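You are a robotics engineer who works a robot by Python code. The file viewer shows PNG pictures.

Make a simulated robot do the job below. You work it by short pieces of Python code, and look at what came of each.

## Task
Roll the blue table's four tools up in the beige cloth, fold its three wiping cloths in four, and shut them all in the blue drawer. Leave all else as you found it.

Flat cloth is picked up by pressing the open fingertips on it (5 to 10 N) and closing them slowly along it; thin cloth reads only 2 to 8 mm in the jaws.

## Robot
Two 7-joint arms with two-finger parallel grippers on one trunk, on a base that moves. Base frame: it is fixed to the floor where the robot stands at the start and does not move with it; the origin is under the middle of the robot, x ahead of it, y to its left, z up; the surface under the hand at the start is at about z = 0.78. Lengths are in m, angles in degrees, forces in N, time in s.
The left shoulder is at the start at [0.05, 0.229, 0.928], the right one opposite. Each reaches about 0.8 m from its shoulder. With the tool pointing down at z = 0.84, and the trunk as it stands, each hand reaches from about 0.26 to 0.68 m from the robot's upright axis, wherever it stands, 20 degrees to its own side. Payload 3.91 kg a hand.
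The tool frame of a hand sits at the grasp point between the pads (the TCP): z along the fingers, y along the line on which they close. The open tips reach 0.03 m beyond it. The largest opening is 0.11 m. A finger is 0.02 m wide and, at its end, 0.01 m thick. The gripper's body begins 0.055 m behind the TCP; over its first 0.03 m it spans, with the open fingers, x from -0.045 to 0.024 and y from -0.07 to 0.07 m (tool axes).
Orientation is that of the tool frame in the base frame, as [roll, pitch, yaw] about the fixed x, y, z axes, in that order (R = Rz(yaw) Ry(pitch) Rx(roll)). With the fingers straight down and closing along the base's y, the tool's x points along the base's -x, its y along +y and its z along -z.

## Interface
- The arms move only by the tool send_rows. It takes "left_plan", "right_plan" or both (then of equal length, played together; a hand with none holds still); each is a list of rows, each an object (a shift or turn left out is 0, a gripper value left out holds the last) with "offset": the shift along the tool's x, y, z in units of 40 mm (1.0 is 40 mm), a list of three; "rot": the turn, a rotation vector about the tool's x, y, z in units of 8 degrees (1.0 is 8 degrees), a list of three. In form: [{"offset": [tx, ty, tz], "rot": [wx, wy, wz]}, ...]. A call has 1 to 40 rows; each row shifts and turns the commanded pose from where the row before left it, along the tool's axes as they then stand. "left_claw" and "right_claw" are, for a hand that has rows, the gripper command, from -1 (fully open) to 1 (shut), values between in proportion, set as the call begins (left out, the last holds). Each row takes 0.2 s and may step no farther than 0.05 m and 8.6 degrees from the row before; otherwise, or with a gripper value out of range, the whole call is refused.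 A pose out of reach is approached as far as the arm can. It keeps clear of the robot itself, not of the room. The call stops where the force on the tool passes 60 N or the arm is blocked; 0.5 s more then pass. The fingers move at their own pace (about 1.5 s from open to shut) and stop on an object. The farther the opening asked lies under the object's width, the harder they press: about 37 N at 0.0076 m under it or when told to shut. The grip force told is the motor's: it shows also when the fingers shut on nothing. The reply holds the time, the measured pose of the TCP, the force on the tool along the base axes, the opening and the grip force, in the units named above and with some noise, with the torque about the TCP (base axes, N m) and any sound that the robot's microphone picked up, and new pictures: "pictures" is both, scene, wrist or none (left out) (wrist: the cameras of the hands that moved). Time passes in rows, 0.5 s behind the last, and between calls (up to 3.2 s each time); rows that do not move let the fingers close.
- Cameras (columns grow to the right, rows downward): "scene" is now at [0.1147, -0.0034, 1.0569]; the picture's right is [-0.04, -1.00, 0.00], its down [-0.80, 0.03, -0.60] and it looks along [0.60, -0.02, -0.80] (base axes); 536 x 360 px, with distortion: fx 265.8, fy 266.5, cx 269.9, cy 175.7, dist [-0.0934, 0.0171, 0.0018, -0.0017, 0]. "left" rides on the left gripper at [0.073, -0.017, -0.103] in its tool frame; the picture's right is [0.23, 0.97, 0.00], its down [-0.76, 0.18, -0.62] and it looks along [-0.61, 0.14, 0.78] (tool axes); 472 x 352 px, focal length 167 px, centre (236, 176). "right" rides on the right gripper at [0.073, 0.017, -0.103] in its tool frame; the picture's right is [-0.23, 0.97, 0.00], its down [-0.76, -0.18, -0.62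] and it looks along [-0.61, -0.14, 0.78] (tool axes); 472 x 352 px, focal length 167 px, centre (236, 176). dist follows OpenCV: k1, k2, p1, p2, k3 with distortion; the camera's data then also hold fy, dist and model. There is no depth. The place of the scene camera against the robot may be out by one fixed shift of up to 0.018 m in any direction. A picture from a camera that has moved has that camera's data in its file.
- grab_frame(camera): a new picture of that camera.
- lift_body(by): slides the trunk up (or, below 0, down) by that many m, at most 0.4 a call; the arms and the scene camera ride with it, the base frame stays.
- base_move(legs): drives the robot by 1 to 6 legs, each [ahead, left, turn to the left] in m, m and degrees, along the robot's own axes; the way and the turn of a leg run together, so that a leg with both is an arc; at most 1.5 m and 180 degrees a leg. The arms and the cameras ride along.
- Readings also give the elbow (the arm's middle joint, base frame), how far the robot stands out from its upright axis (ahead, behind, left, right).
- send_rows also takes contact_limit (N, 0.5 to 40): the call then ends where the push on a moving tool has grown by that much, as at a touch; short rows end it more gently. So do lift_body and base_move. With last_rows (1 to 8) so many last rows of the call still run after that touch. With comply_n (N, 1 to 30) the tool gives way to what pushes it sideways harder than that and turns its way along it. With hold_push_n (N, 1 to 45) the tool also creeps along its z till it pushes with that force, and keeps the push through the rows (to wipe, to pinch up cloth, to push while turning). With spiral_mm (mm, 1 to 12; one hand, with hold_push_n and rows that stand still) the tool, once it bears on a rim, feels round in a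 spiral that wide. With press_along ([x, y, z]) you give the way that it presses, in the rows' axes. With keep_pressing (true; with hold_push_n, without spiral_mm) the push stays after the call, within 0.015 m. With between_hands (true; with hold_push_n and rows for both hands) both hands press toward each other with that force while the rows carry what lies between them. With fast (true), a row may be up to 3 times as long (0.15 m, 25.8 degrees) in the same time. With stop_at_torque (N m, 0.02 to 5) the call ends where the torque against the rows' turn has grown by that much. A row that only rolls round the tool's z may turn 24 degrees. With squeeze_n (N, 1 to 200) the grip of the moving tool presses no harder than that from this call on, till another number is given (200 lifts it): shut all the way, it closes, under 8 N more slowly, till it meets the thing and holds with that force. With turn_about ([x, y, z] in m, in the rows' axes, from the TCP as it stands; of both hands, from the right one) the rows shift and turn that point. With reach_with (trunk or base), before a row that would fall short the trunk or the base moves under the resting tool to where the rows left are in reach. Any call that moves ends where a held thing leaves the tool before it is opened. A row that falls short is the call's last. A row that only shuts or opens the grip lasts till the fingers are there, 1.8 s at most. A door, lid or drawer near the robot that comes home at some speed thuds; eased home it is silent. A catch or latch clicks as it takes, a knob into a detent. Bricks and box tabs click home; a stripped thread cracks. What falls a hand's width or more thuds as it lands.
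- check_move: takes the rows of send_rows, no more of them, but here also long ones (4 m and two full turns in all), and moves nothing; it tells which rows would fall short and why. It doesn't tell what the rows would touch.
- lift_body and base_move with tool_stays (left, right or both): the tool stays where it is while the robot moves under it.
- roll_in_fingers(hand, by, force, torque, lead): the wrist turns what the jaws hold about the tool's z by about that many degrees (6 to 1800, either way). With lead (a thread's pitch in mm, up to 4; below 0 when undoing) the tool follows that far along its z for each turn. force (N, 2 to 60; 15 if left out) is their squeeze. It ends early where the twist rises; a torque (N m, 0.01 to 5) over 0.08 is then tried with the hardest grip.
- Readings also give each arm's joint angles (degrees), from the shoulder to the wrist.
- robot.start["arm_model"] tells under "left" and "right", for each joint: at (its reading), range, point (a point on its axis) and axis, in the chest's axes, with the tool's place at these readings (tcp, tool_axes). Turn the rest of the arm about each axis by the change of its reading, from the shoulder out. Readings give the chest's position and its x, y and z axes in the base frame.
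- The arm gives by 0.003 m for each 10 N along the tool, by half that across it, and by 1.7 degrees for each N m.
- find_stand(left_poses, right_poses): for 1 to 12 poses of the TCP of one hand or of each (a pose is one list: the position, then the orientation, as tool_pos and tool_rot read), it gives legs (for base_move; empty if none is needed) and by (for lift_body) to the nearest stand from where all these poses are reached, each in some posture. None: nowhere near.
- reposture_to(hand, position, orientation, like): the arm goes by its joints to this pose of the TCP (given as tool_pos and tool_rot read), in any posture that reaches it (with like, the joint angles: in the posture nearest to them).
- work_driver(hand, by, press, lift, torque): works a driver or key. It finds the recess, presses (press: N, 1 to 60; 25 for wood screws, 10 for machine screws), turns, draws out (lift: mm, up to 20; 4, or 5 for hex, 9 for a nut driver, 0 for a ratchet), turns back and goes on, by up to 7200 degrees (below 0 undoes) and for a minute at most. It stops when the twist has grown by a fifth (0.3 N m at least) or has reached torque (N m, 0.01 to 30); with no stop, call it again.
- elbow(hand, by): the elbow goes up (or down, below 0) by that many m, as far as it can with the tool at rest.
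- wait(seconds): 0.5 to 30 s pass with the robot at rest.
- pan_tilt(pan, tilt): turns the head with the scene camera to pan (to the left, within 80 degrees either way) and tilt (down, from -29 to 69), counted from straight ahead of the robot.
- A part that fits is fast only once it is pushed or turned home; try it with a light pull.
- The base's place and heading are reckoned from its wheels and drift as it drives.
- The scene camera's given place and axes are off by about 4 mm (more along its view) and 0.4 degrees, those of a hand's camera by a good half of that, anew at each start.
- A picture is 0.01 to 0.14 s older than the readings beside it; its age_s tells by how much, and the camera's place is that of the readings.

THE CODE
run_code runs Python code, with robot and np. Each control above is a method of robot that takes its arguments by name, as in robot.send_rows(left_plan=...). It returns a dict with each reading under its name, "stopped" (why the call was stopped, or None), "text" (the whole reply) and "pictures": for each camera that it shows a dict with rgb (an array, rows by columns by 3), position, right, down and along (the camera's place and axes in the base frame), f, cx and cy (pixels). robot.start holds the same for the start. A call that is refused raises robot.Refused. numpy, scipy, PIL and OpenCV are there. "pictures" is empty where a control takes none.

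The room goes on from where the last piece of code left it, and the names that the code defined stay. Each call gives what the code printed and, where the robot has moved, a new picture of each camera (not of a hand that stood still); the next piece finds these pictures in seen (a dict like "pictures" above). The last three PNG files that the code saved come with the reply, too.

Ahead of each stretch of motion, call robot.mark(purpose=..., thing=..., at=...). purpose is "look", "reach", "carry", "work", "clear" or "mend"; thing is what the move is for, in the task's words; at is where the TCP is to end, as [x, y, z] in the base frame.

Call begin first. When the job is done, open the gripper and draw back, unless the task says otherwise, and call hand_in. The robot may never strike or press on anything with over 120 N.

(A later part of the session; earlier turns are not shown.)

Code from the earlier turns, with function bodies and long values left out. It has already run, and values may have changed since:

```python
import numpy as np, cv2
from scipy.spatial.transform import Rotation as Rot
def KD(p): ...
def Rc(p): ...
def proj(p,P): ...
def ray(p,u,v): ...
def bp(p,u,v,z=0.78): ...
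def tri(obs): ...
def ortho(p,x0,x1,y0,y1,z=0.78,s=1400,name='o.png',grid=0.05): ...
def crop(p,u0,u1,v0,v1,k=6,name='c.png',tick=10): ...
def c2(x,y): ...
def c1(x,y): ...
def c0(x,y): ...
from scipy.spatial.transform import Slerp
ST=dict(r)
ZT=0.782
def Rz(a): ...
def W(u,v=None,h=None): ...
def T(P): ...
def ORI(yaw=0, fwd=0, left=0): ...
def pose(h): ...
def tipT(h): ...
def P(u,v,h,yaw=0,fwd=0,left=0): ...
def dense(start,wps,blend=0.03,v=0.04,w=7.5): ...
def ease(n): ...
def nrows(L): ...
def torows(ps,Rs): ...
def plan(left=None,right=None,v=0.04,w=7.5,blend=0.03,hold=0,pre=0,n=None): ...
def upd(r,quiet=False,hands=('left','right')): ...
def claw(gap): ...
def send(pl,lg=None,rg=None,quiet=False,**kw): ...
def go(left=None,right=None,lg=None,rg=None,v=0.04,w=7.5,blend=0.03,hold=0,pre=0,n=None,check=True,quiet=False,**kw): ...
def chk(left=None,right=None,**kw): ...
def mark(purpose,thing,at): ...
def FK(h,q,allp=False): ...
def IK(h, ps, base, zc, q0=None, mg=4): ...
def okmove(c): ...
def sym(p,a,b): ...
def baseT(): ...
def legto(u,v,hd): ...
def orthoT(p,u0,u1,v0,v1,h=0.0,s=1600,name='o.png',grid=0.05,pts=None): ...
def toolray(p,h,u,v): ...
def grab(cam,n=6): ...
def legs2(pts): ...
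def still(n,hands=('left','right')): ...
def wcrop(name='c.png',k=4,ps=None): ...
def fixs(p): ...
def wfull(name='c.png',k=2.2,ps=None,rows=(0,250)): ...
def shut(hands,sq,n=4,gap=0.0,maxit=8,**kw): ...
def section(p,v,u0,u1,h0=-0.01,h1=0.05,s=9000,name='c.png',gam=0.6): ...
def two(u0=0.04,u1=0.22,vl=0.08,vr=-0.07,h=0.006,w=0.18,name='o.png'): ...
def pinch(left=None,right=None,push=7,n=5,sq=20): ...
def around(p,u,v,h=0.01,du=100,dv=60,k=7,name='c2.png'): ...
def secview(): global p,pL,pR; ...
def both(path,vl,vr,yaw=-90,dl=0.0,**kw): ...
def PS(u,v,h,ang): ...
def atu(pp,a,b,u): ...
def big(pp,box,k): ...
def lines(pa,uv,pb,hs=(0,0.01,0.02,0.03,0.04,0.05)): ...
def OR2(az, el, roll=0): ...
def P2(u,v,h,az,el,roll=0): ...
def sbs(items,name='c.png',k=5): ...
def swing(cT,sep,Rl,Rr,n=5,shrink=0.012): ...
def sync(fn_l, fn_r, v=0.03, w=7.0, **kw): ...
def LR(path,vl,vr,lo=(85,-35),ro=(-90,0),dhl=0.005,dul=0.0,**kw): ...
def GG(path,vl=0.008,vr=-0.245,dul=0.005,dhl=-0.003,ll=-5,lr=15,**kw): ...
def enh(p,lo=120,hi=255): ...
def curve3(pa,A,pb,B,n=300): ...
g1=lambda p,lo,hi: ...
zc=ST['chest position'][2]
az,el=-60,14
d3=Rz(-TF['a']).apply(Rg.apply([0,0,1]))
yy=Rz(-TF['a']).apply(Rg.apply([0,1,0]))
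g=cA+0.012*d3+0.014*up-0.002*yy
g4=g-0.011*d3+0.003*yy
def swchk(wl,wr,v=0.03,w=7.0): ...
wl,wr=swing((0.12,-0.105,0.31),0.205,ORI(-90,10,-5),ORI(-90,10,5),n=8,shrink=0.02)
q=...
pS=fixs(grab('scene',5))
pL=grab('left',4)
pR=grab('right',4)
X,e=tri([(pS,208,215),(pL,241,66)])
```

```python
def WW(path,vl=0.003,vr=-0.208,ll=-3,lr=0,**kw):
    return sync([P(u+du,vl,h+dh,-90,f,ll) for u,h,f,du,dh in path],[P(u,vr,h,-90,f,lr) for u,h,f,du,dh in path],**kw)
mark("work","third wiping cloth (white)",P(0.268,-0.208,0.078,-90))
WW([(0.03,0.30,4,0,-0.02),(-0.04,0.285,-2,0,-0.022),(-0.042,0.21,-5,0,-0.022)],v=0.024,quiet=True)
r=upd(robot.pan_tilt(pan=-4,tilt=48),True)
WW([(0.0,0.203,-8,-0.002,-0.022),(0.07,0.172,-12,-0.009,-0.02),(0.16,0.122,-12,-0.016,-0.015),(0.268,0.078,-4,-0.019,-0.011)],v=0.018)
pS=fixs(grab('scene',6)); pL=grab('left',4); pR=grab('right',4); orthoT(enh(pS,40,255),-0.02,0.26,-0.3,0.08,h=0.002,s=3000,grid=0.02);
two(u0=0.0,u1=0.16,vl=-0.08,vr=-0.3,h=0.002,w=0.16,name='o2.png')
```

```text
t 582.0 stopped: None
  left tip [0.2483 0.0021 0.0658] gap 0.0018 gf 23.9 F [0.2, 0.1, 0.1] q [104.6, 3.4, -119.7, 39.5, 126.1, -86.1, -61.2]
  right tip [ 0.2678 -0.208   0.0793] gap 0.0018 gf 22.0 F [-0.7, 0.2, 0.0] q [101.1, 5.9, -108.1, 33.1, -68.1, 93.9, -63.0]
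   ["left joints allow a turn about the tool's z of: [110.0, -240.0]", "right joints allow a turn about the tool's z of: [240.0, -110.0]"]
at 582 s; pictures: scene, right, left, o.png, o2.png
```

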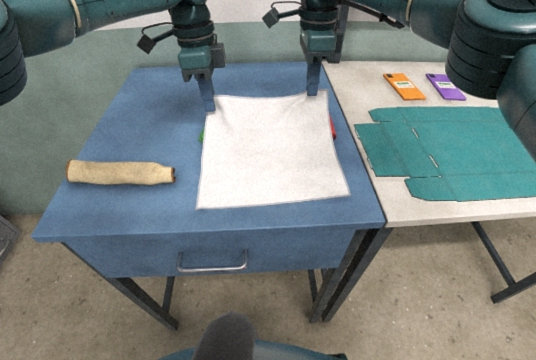

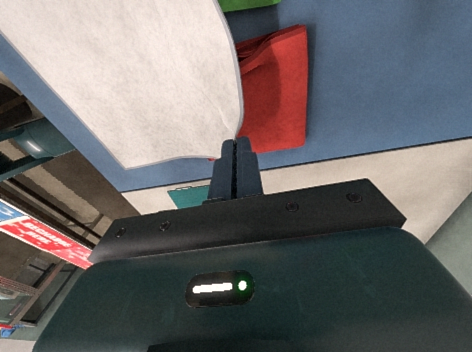

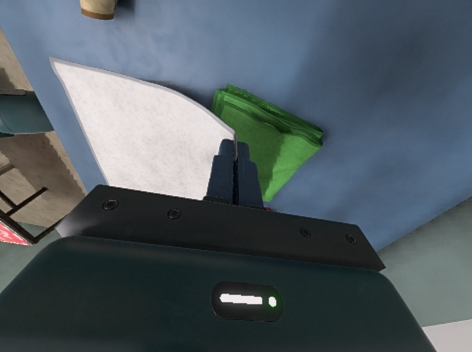

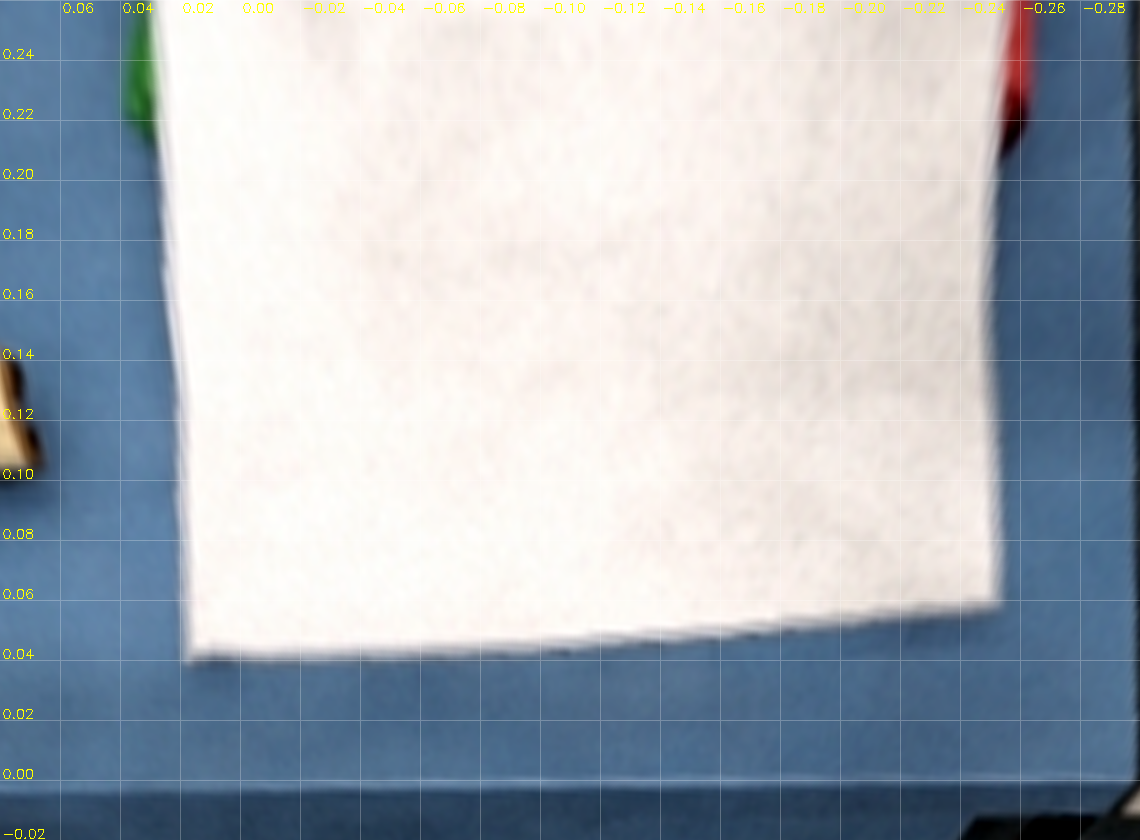

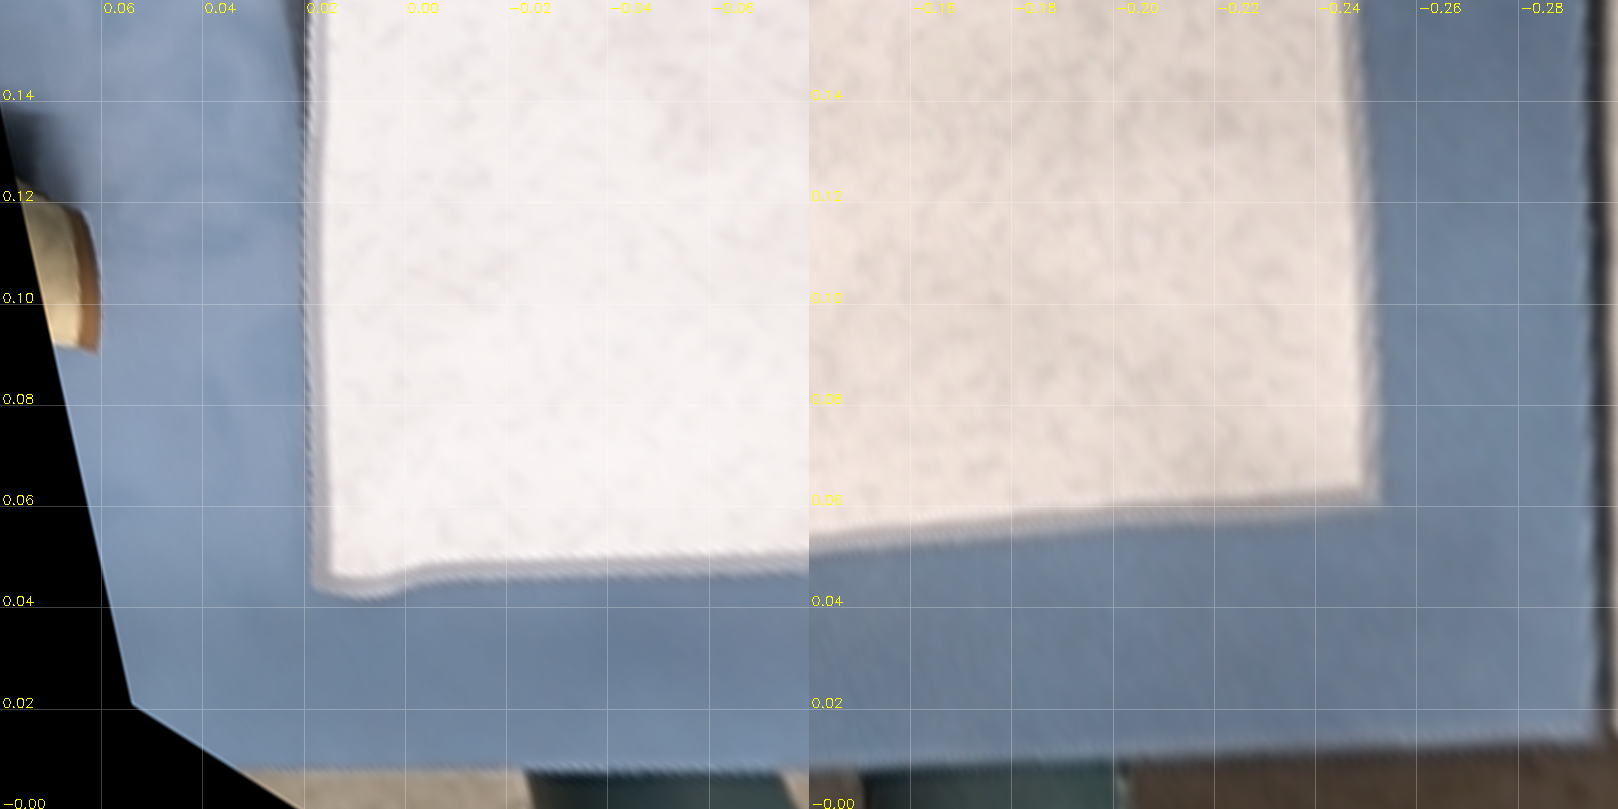

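```python
Lp=[(0.218,0.004,0.08,0),(0.168,0.006,0.088,11),(0.128,0.008,0.066,23),(0.098,0.010,0.034,33)]
Rp=[(0.235,-0.210,0.094,0),(0.18,-0.212,0.10,11),(0.13,-0.214,0.078,23),(0.094,-0.216,0.038,33)]
sync([P(u,v,h,-90,f,-2) for u,v,h,f in Lp],[P(u,v,h,-90,f,0) for u,v,h,f in Rp],v=0.018)
pS=fixs(grab('scene',5)); pL=grab('left',4); pR=grab('right',4)
crop(enh(pS,40,255),150,400,110,250,6,'s.png'); wfull('w.png')
```

```text
t 585.3 stopped: None
  left tip [0.0982 0.01   0.0348] gap 0.0018 gf 23.1 F [0.9, -1.3, -0.4] q [122.4, 26.9, -127.5, 126.0, 64.7, -58.0, 15.7]
  right tip [ 0.0938 -0.2159  0.0375] gap 0.0018 gf 21.9 F [-0.4, -0.1, -0.2] q [116.6, 37.4, -121.6, 130.5, -118.7, 68.1, 11.2]
   ["left joints allow a turn about the tool's z of: [200.0, -200.0]", "right joints allow a turn about the tool's z of: [200.0, -200.0]"]
at 585 s; pictures: scene, right, left, s.png, w.png
```

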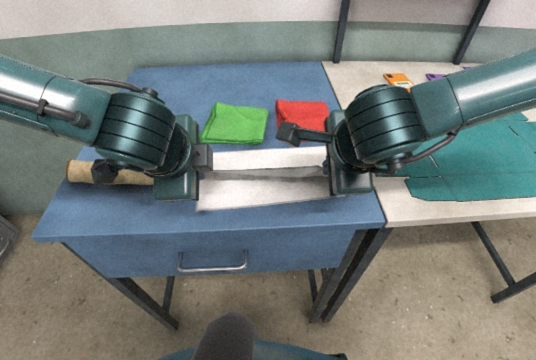

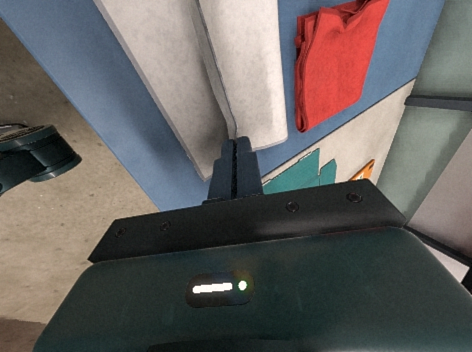

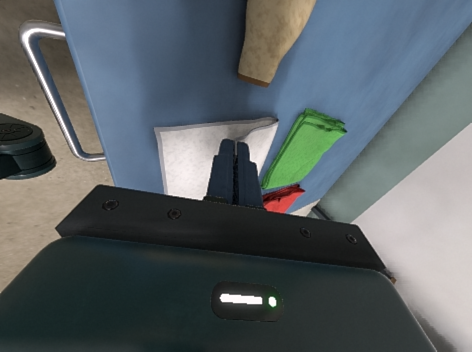

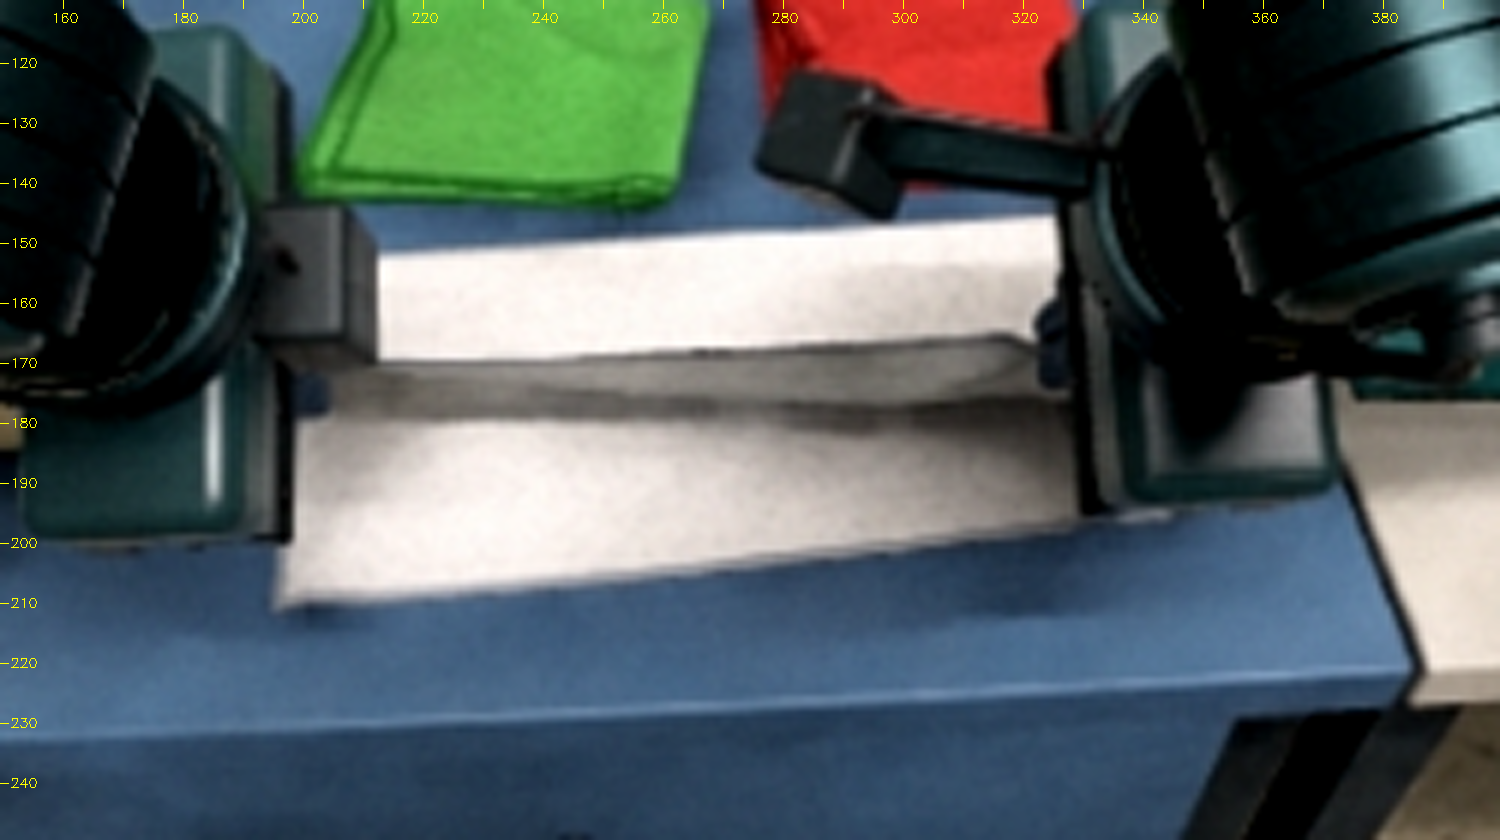

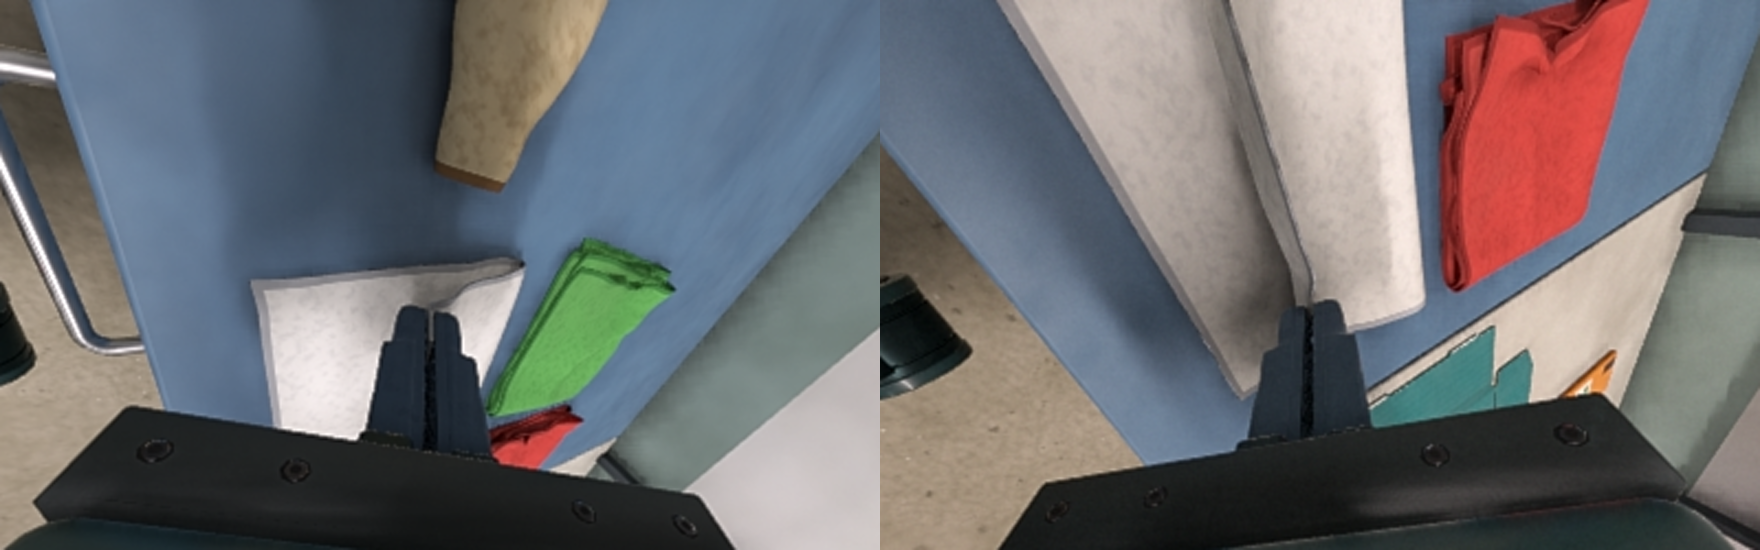

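```python
sync([P(0.086,0.0115,0.021,-90,38,-2),P(0.077,0.013,0.0145,-90,39,-2)],[P(0.081,-0.218,0.022,-90,36,0),P(0.071,-0.2195,0.0145,-90,35,0)],v=0.009,w=4)
pS=fixs(grab('scene',5)); pL=grab('left',4); pR=grab('right',4)
crop(enh(pS,40,255),150,400,110,250,6,'s.png'); wcrop('w.png')
```

```text
t 586.7 stopped: None
  left tip [0.0772 0.0125 0.0139] gap 0.0018 gf 23.8 F [0.5, -4.3, -0.5] q [117.9, 25.9, -129.5, 133.2, 48.1, -65.1, 29.8]
  right tip [ 0.0715 -0.2193  0.0139] gap 0.0018 gf 22.0 F [0.6, 2.9, 0.3] q [112.8, 37.5, -123.6, 135.8, -128.1, 71.1, 19.2]
   ["left joints allow a turn about the tool's z of: [220.0, -240.0]", "right joints allow a turn about the tool's z of: [210.0, -210.0]"]
at 587 s; pictures: scene, right, left, s.png, w.png
```

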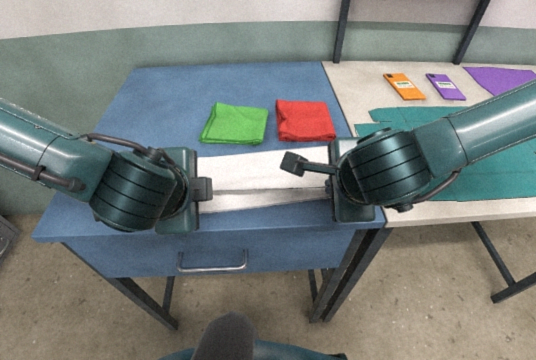

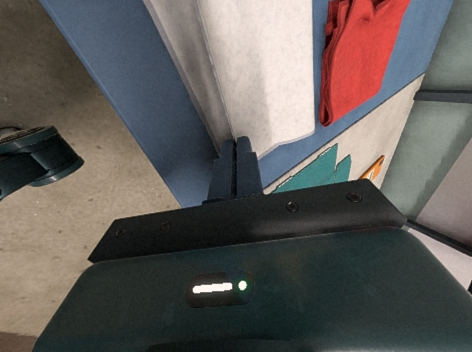

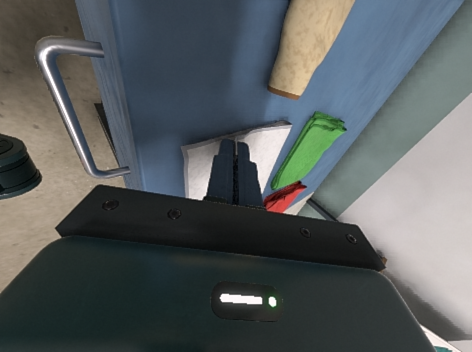

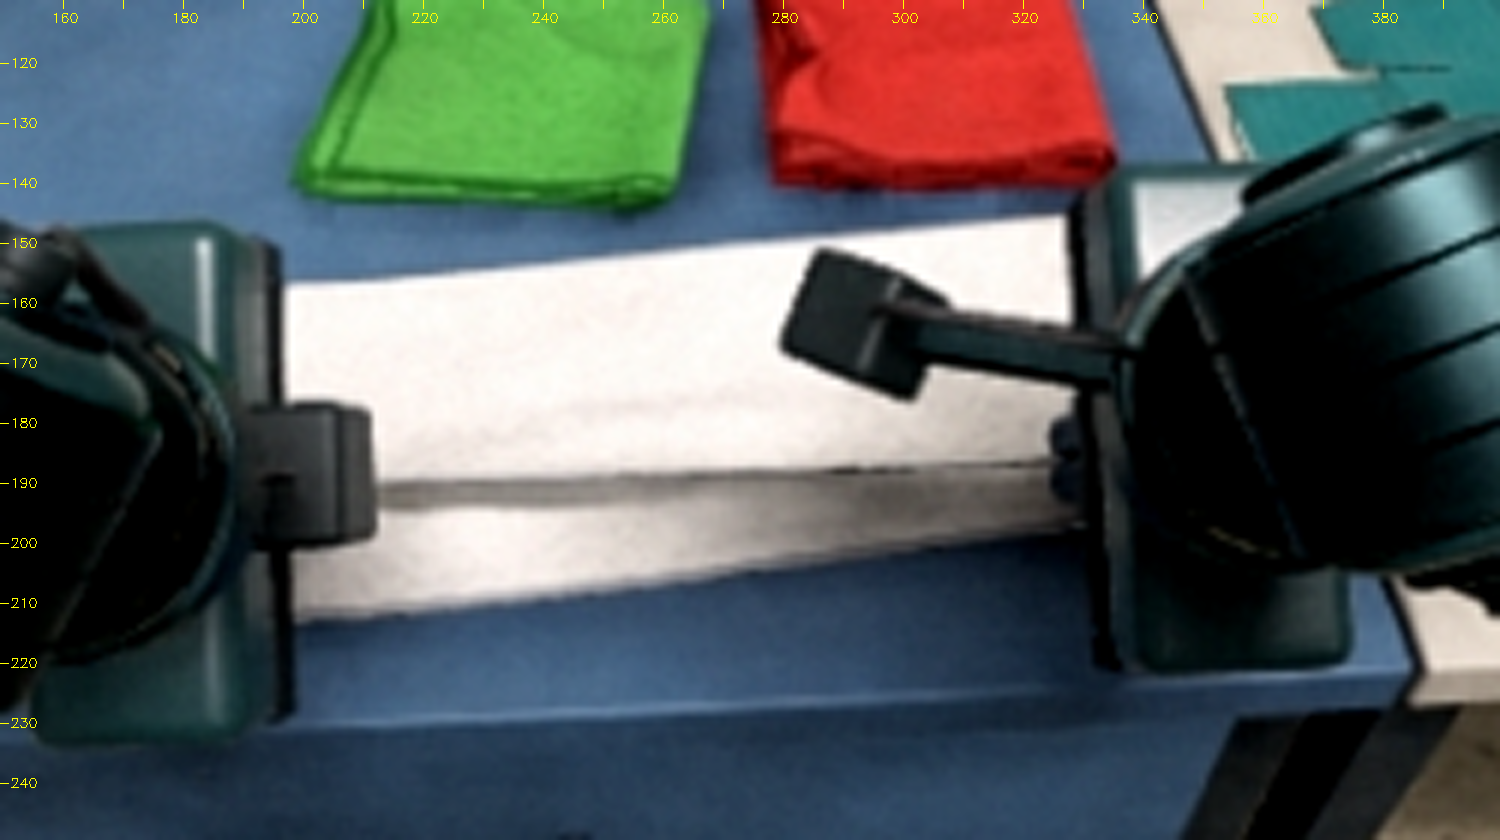

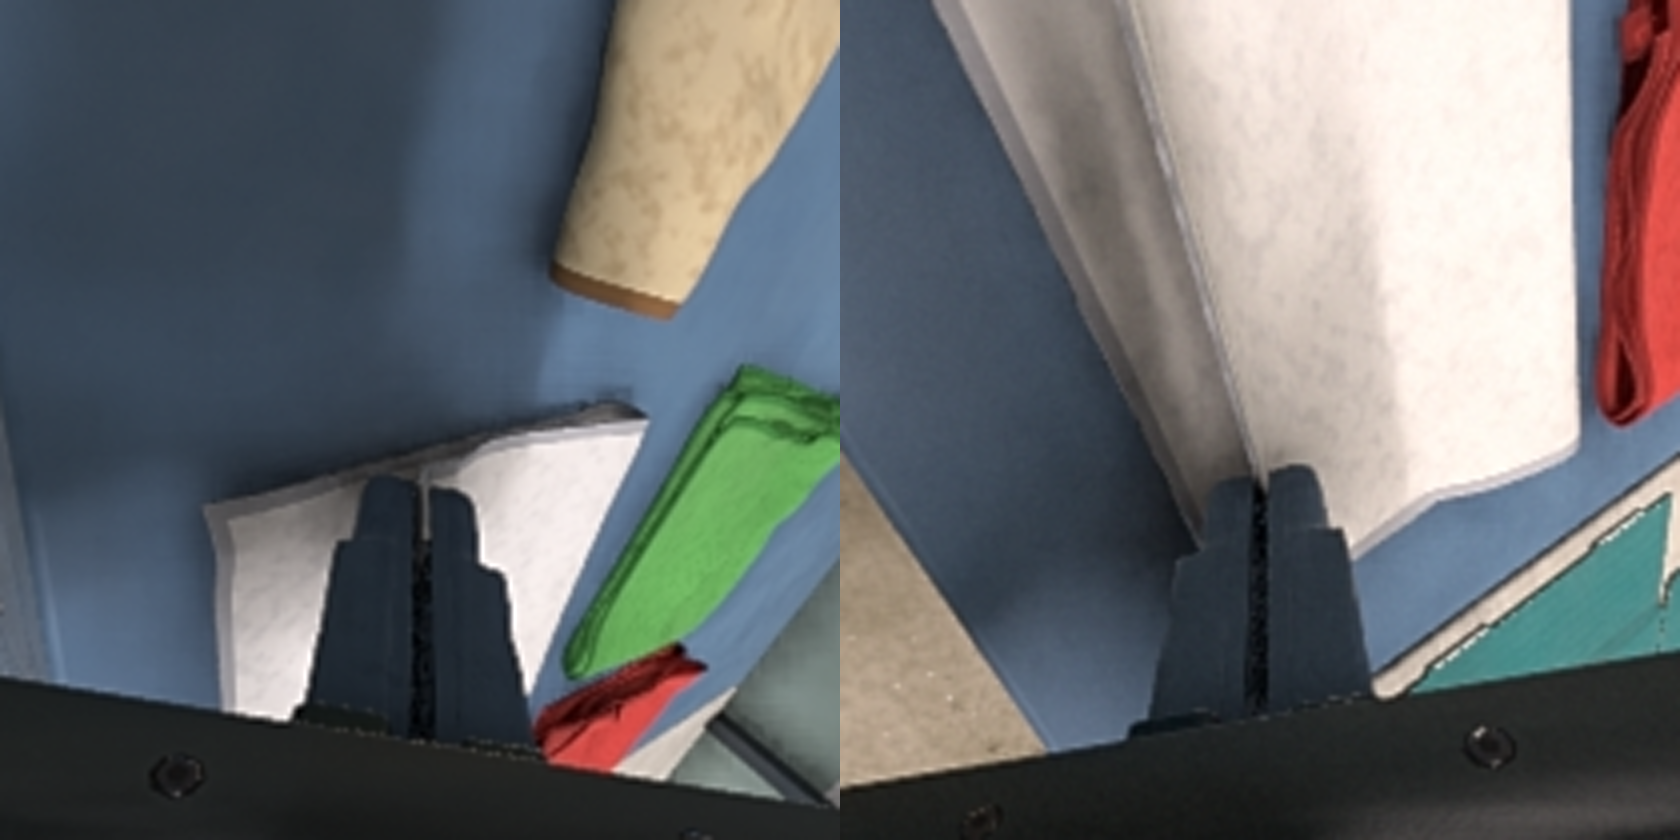

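```python
mark("clear","third wiping cloth (white)",P(0.035,-0.23,0.04,-90,6))
sync([P(0.074,0.012,0.0135,-90,28,-2)],[P(0.070,-0.2185,0.0135,-90,26,0)],w=5,lg=0.016,rg=0.016,squeeze_n=200,quiet=True)
sync([P(0.058,0.018,0.0115,-90,14,-2),P(0.040,0.034,0.0125,-90,6,-2),P(0.036,0.048,0.045,-90,4,-2)],[P(0.056,-0.220,0.0115,-90,12,0),P(0.038,-0.224,0.012,-90,4,0),P(0.036,-0.23,0.045,-90,2,0)],v=0.012,w=6,quiet=True)
mark("reach","third wiping cloth (white)",P(0.12,-0.241,0.003,0))
go(left=[P(0.05,0.12,0.09,-80,4),P(0.06,0.24,0.11,-70,5)],right=[P(0.09,-0.24,0.055,-45),P(0.128,-0.24,0.035,1,0,2)],rg=0.038,lg=0.04,v=0.03,w=8.4,blend=0.015)
pS=fixs(grab('scene',5)); pL=grab('left',4); pR=grab('right',5)
crop(enh(pS,40,255),150,400,110,250,6,'s.png'); orthoT(enh(pR,40,255),0.02,0.2,-0.3,-0.12,h=0.002,s=5000,grid=0.02);
```

```text
t 593.1 stopped: None
  left tip [0.06   0.2407 0.1107] gap 0.04 gf 0.0 F [0.5, -0.2, -0.2] q [131.5, 66.0, -122.1, 111.4, 103.9, -86.8, -30.6]
  right tip [ 0.1289 -0.24    0.0345] gap 0.0378 gf 0.0 F [-0.5, -0.1, 0.1] q [106.6, 37.3, -109.1, 97.1, -76.8, 78.1, -123.5]
   ["left joints allow a turn about the tool's z of: [140.0, -200.0]", "right joints allow a turn about the tool's z of: [310.0, -50.0]"]
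at 593 s; pictures: scene, right, left, s.png, o.png
```

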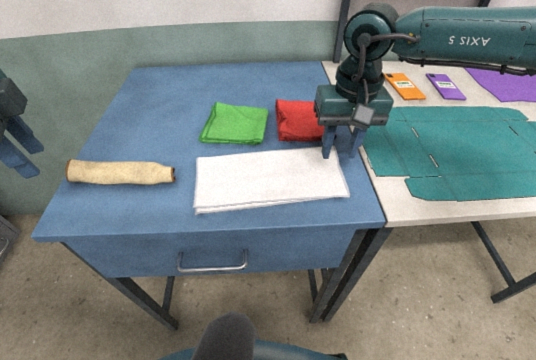

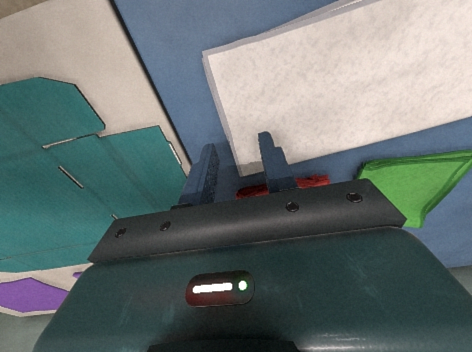

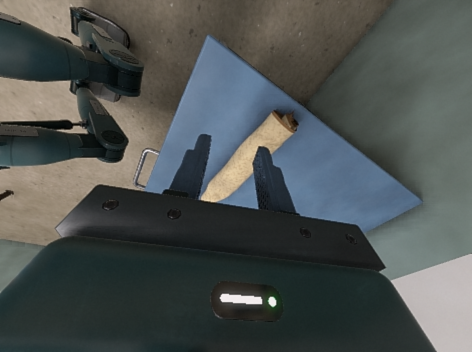

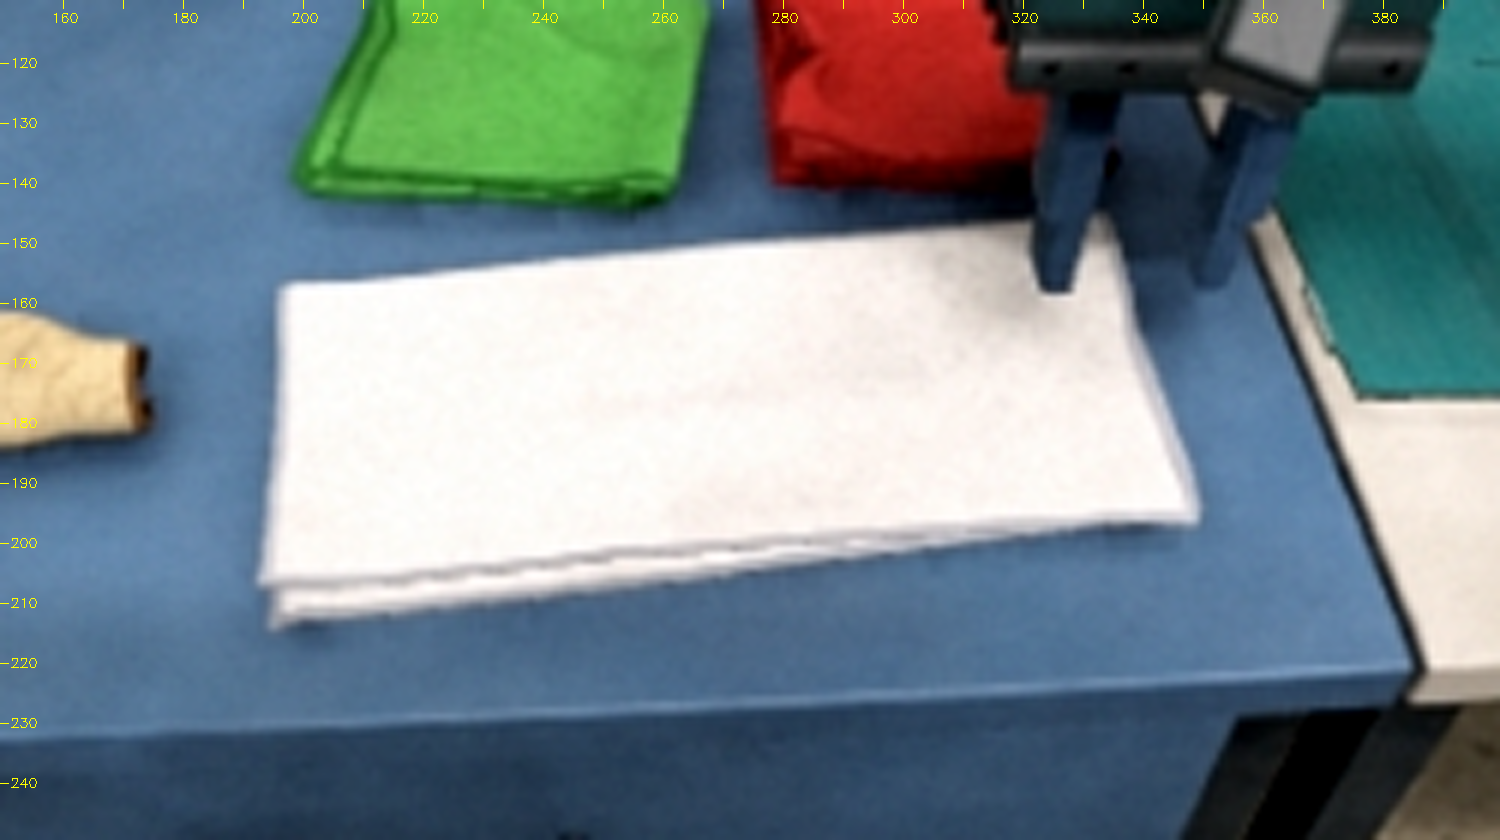

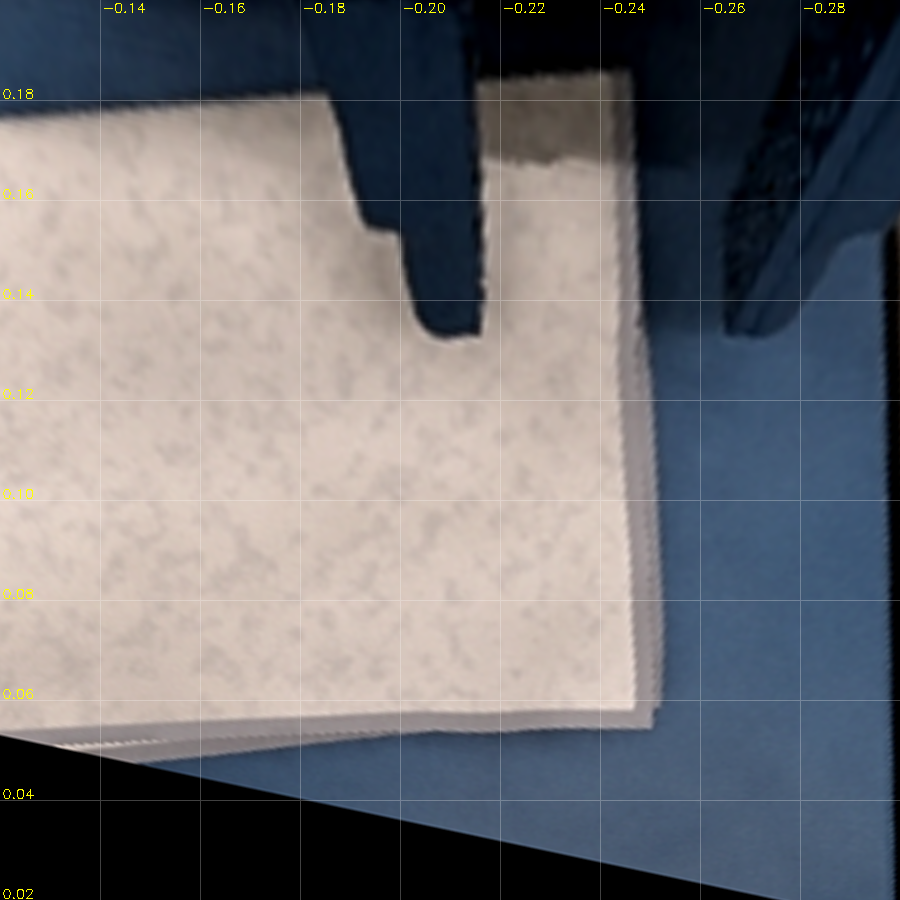

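```python
pinch(right=[P(0.123,-0.236,0.02,3,0,2.5),P(0.12,-0.236,0.003,3,0,2.5)],push=8,n=8)
send(still(2,['right']),rg=0,squeeze_n=40)
mark("work","third wiping cloth (white)",P(0.106,-0.031,0.013,3,0,-18))
go(right=[P(0.12,-0.231,0.022,3,0,0),P(0.119,-0.210,0.058,3,0,-6)],v=0.018,blend=0.008,quiet=True)
pR=grab('right',4); pS=fixs(grab('scene',4)); sbs([(enh(pR,40,255),W(0.09,-0.21,0.02),70,60),(enh(pS,40,255),W(0.11,-0.11,0.02),100,60)],k=5)
print(ST['right_finger_gap'])
```

```text
shut [('right', 0.0097, 5.5, array([ 0.1197, -0.2348,  0.0017]), [0.7, 0.0, 7.1])]
t 600.2 stopped: None
  right tip [ 0.1196 -0.2354  0.0017] gap 0.0072 gf 13.6 F [-0.7, -1.1, 7.7] q [103.0, 37.7, -110.0, 99.2, -80.2, 74.5, -123.4]
   ["right joints allow a turn about the tool's z of: [300.0, -50.0]"]
0.0054
at 602 s; pictures: scene, right, c.png
```

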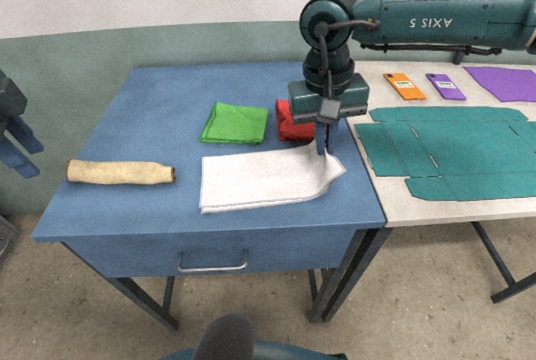

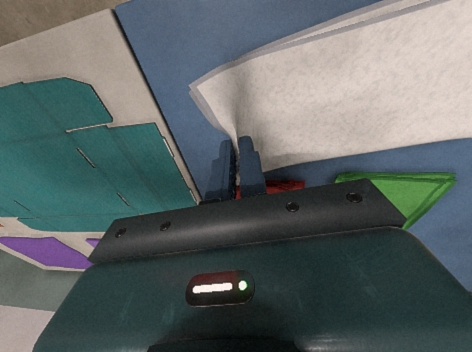

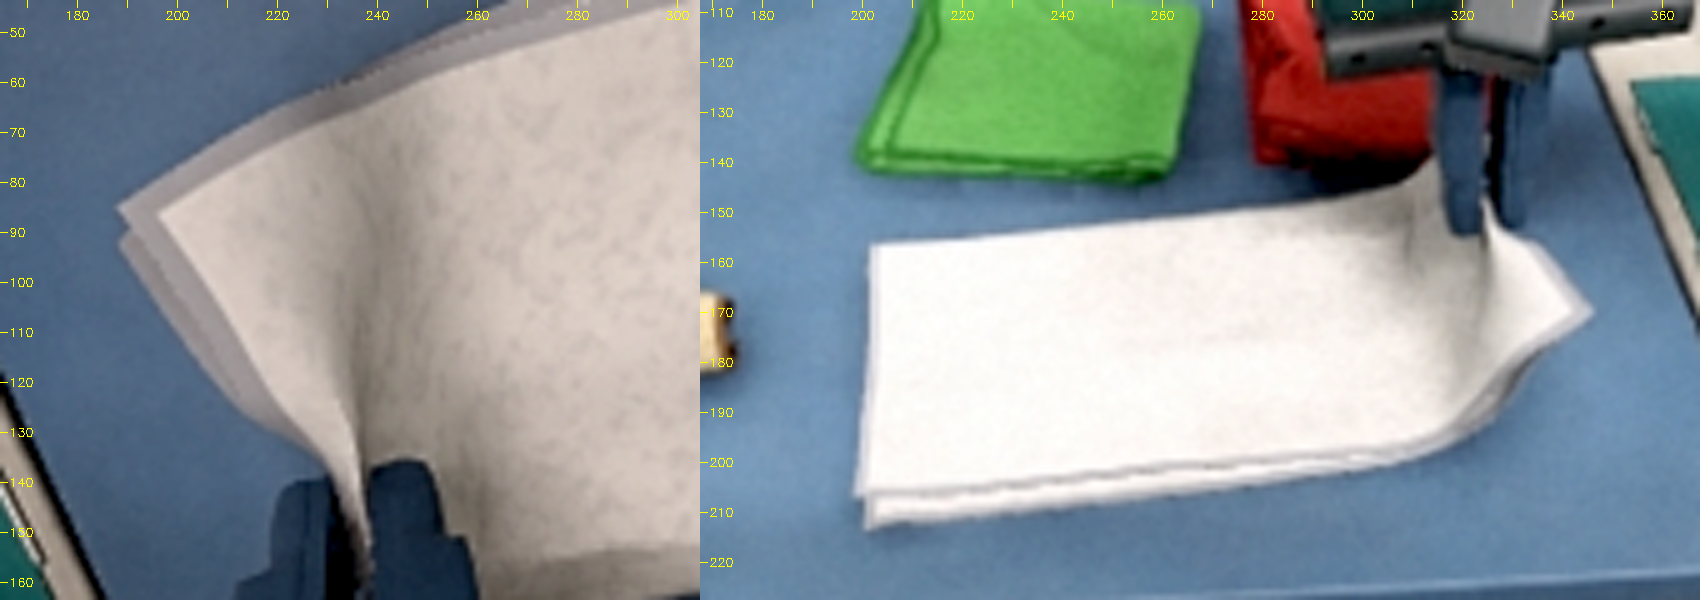

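```python
print(T(bp(pS,200,212.5,ZT+0.002)),T(bp(pS,202,156.5,ZT+0.006)),ST['right_gripper_force'])
go(right=[P(0.117,-0.178,0.087,3,0,-12),P(0.114,-0.129,0.10,3,0,-18),P(0.110,-0.078,0.084,3,0,-24),P(0.108,-0.044,0.046,3,0,-28),P(0.106,-0.030,0.013,3,0,-18)],v=0.02,blend=0.015,quiet=True)
send(still(2,['right']),rg=0.022,squeeze_n=200)
pR=grab('right',4); pS=fixs(grab('scene',4)); sbs([(enh(pR,40,255),W(0.085,-0.03,0.01),80,70),(enh(pS,60,255),W(0.11,-0.06,0.01),60,70)],k=5)
```

```text
[0.0321 0.0093 0.002 ] [0.1639 0.0214 0.006 ] 8.0
t 605.6 stopped: None
  right tip [ 0.1055 -0.0296  0.0123] gap 0.0223 gf 0.0 F [-0.3, -0.2, 0.3] q [101.3, -11.7, -109.9, 63.1, -75.2, 93.2, -111.1]
   ["right joints allow a turn about the tool's z of: [270.0, -60.0]"]
at 606 s; pictures: scene, right, c.png
```

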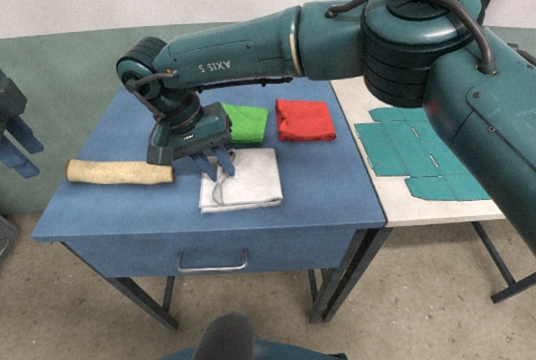

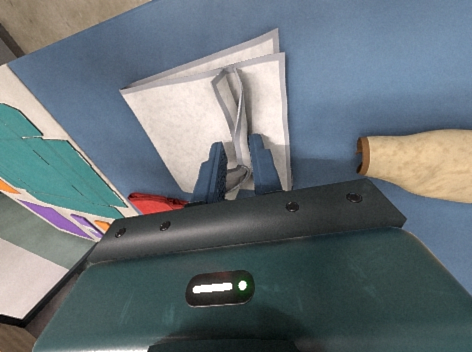

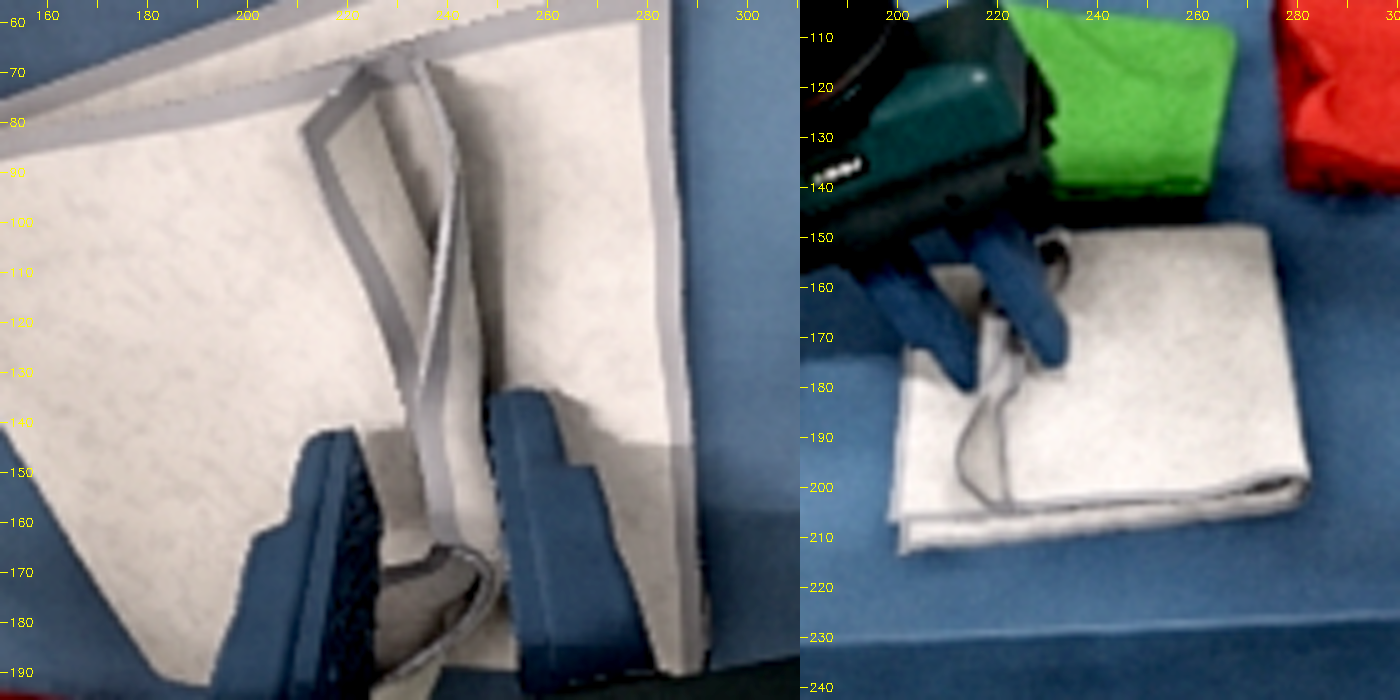

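```python
mark('work','third wiping cloth (white)',P(0.103,0.026,0.008,3,0,6))
r=go(right=[P(0.106,-0.016,0.0125,3,0,-5),P(0.106,0.004,0.0105,3,0,3),P(0.104,0.024,0.0075,3,0,6),P(0.103,0.030,0.009,3,0,6),P(0.11,0.02,0.05,3,0,4)],v=0.012,blend=0.005)
pR=grab('right',4); pS=fixs(grab('scene',5)); sbs([(enh(pR,40,255),W(0.085,-0.04,0.01),90,80),(enh(pS,60,255),W(0.11,-0.06,0.01),70,80)],k=5)
```

```text
t 608.1 stopped: None
  right tip [0.1105 0.0201 0.0498] gap 0.0223 gf 0.1 F [0.2, 0.0, 0.2] q [102.2, -3.5, -101.0, 69.7, -73.0, 79.7, -110.9]
   ["right joints allow a turn about the tool's z of: [300.0, -60.0]"]
at 608 s; pictures: scene, right, c.png
```

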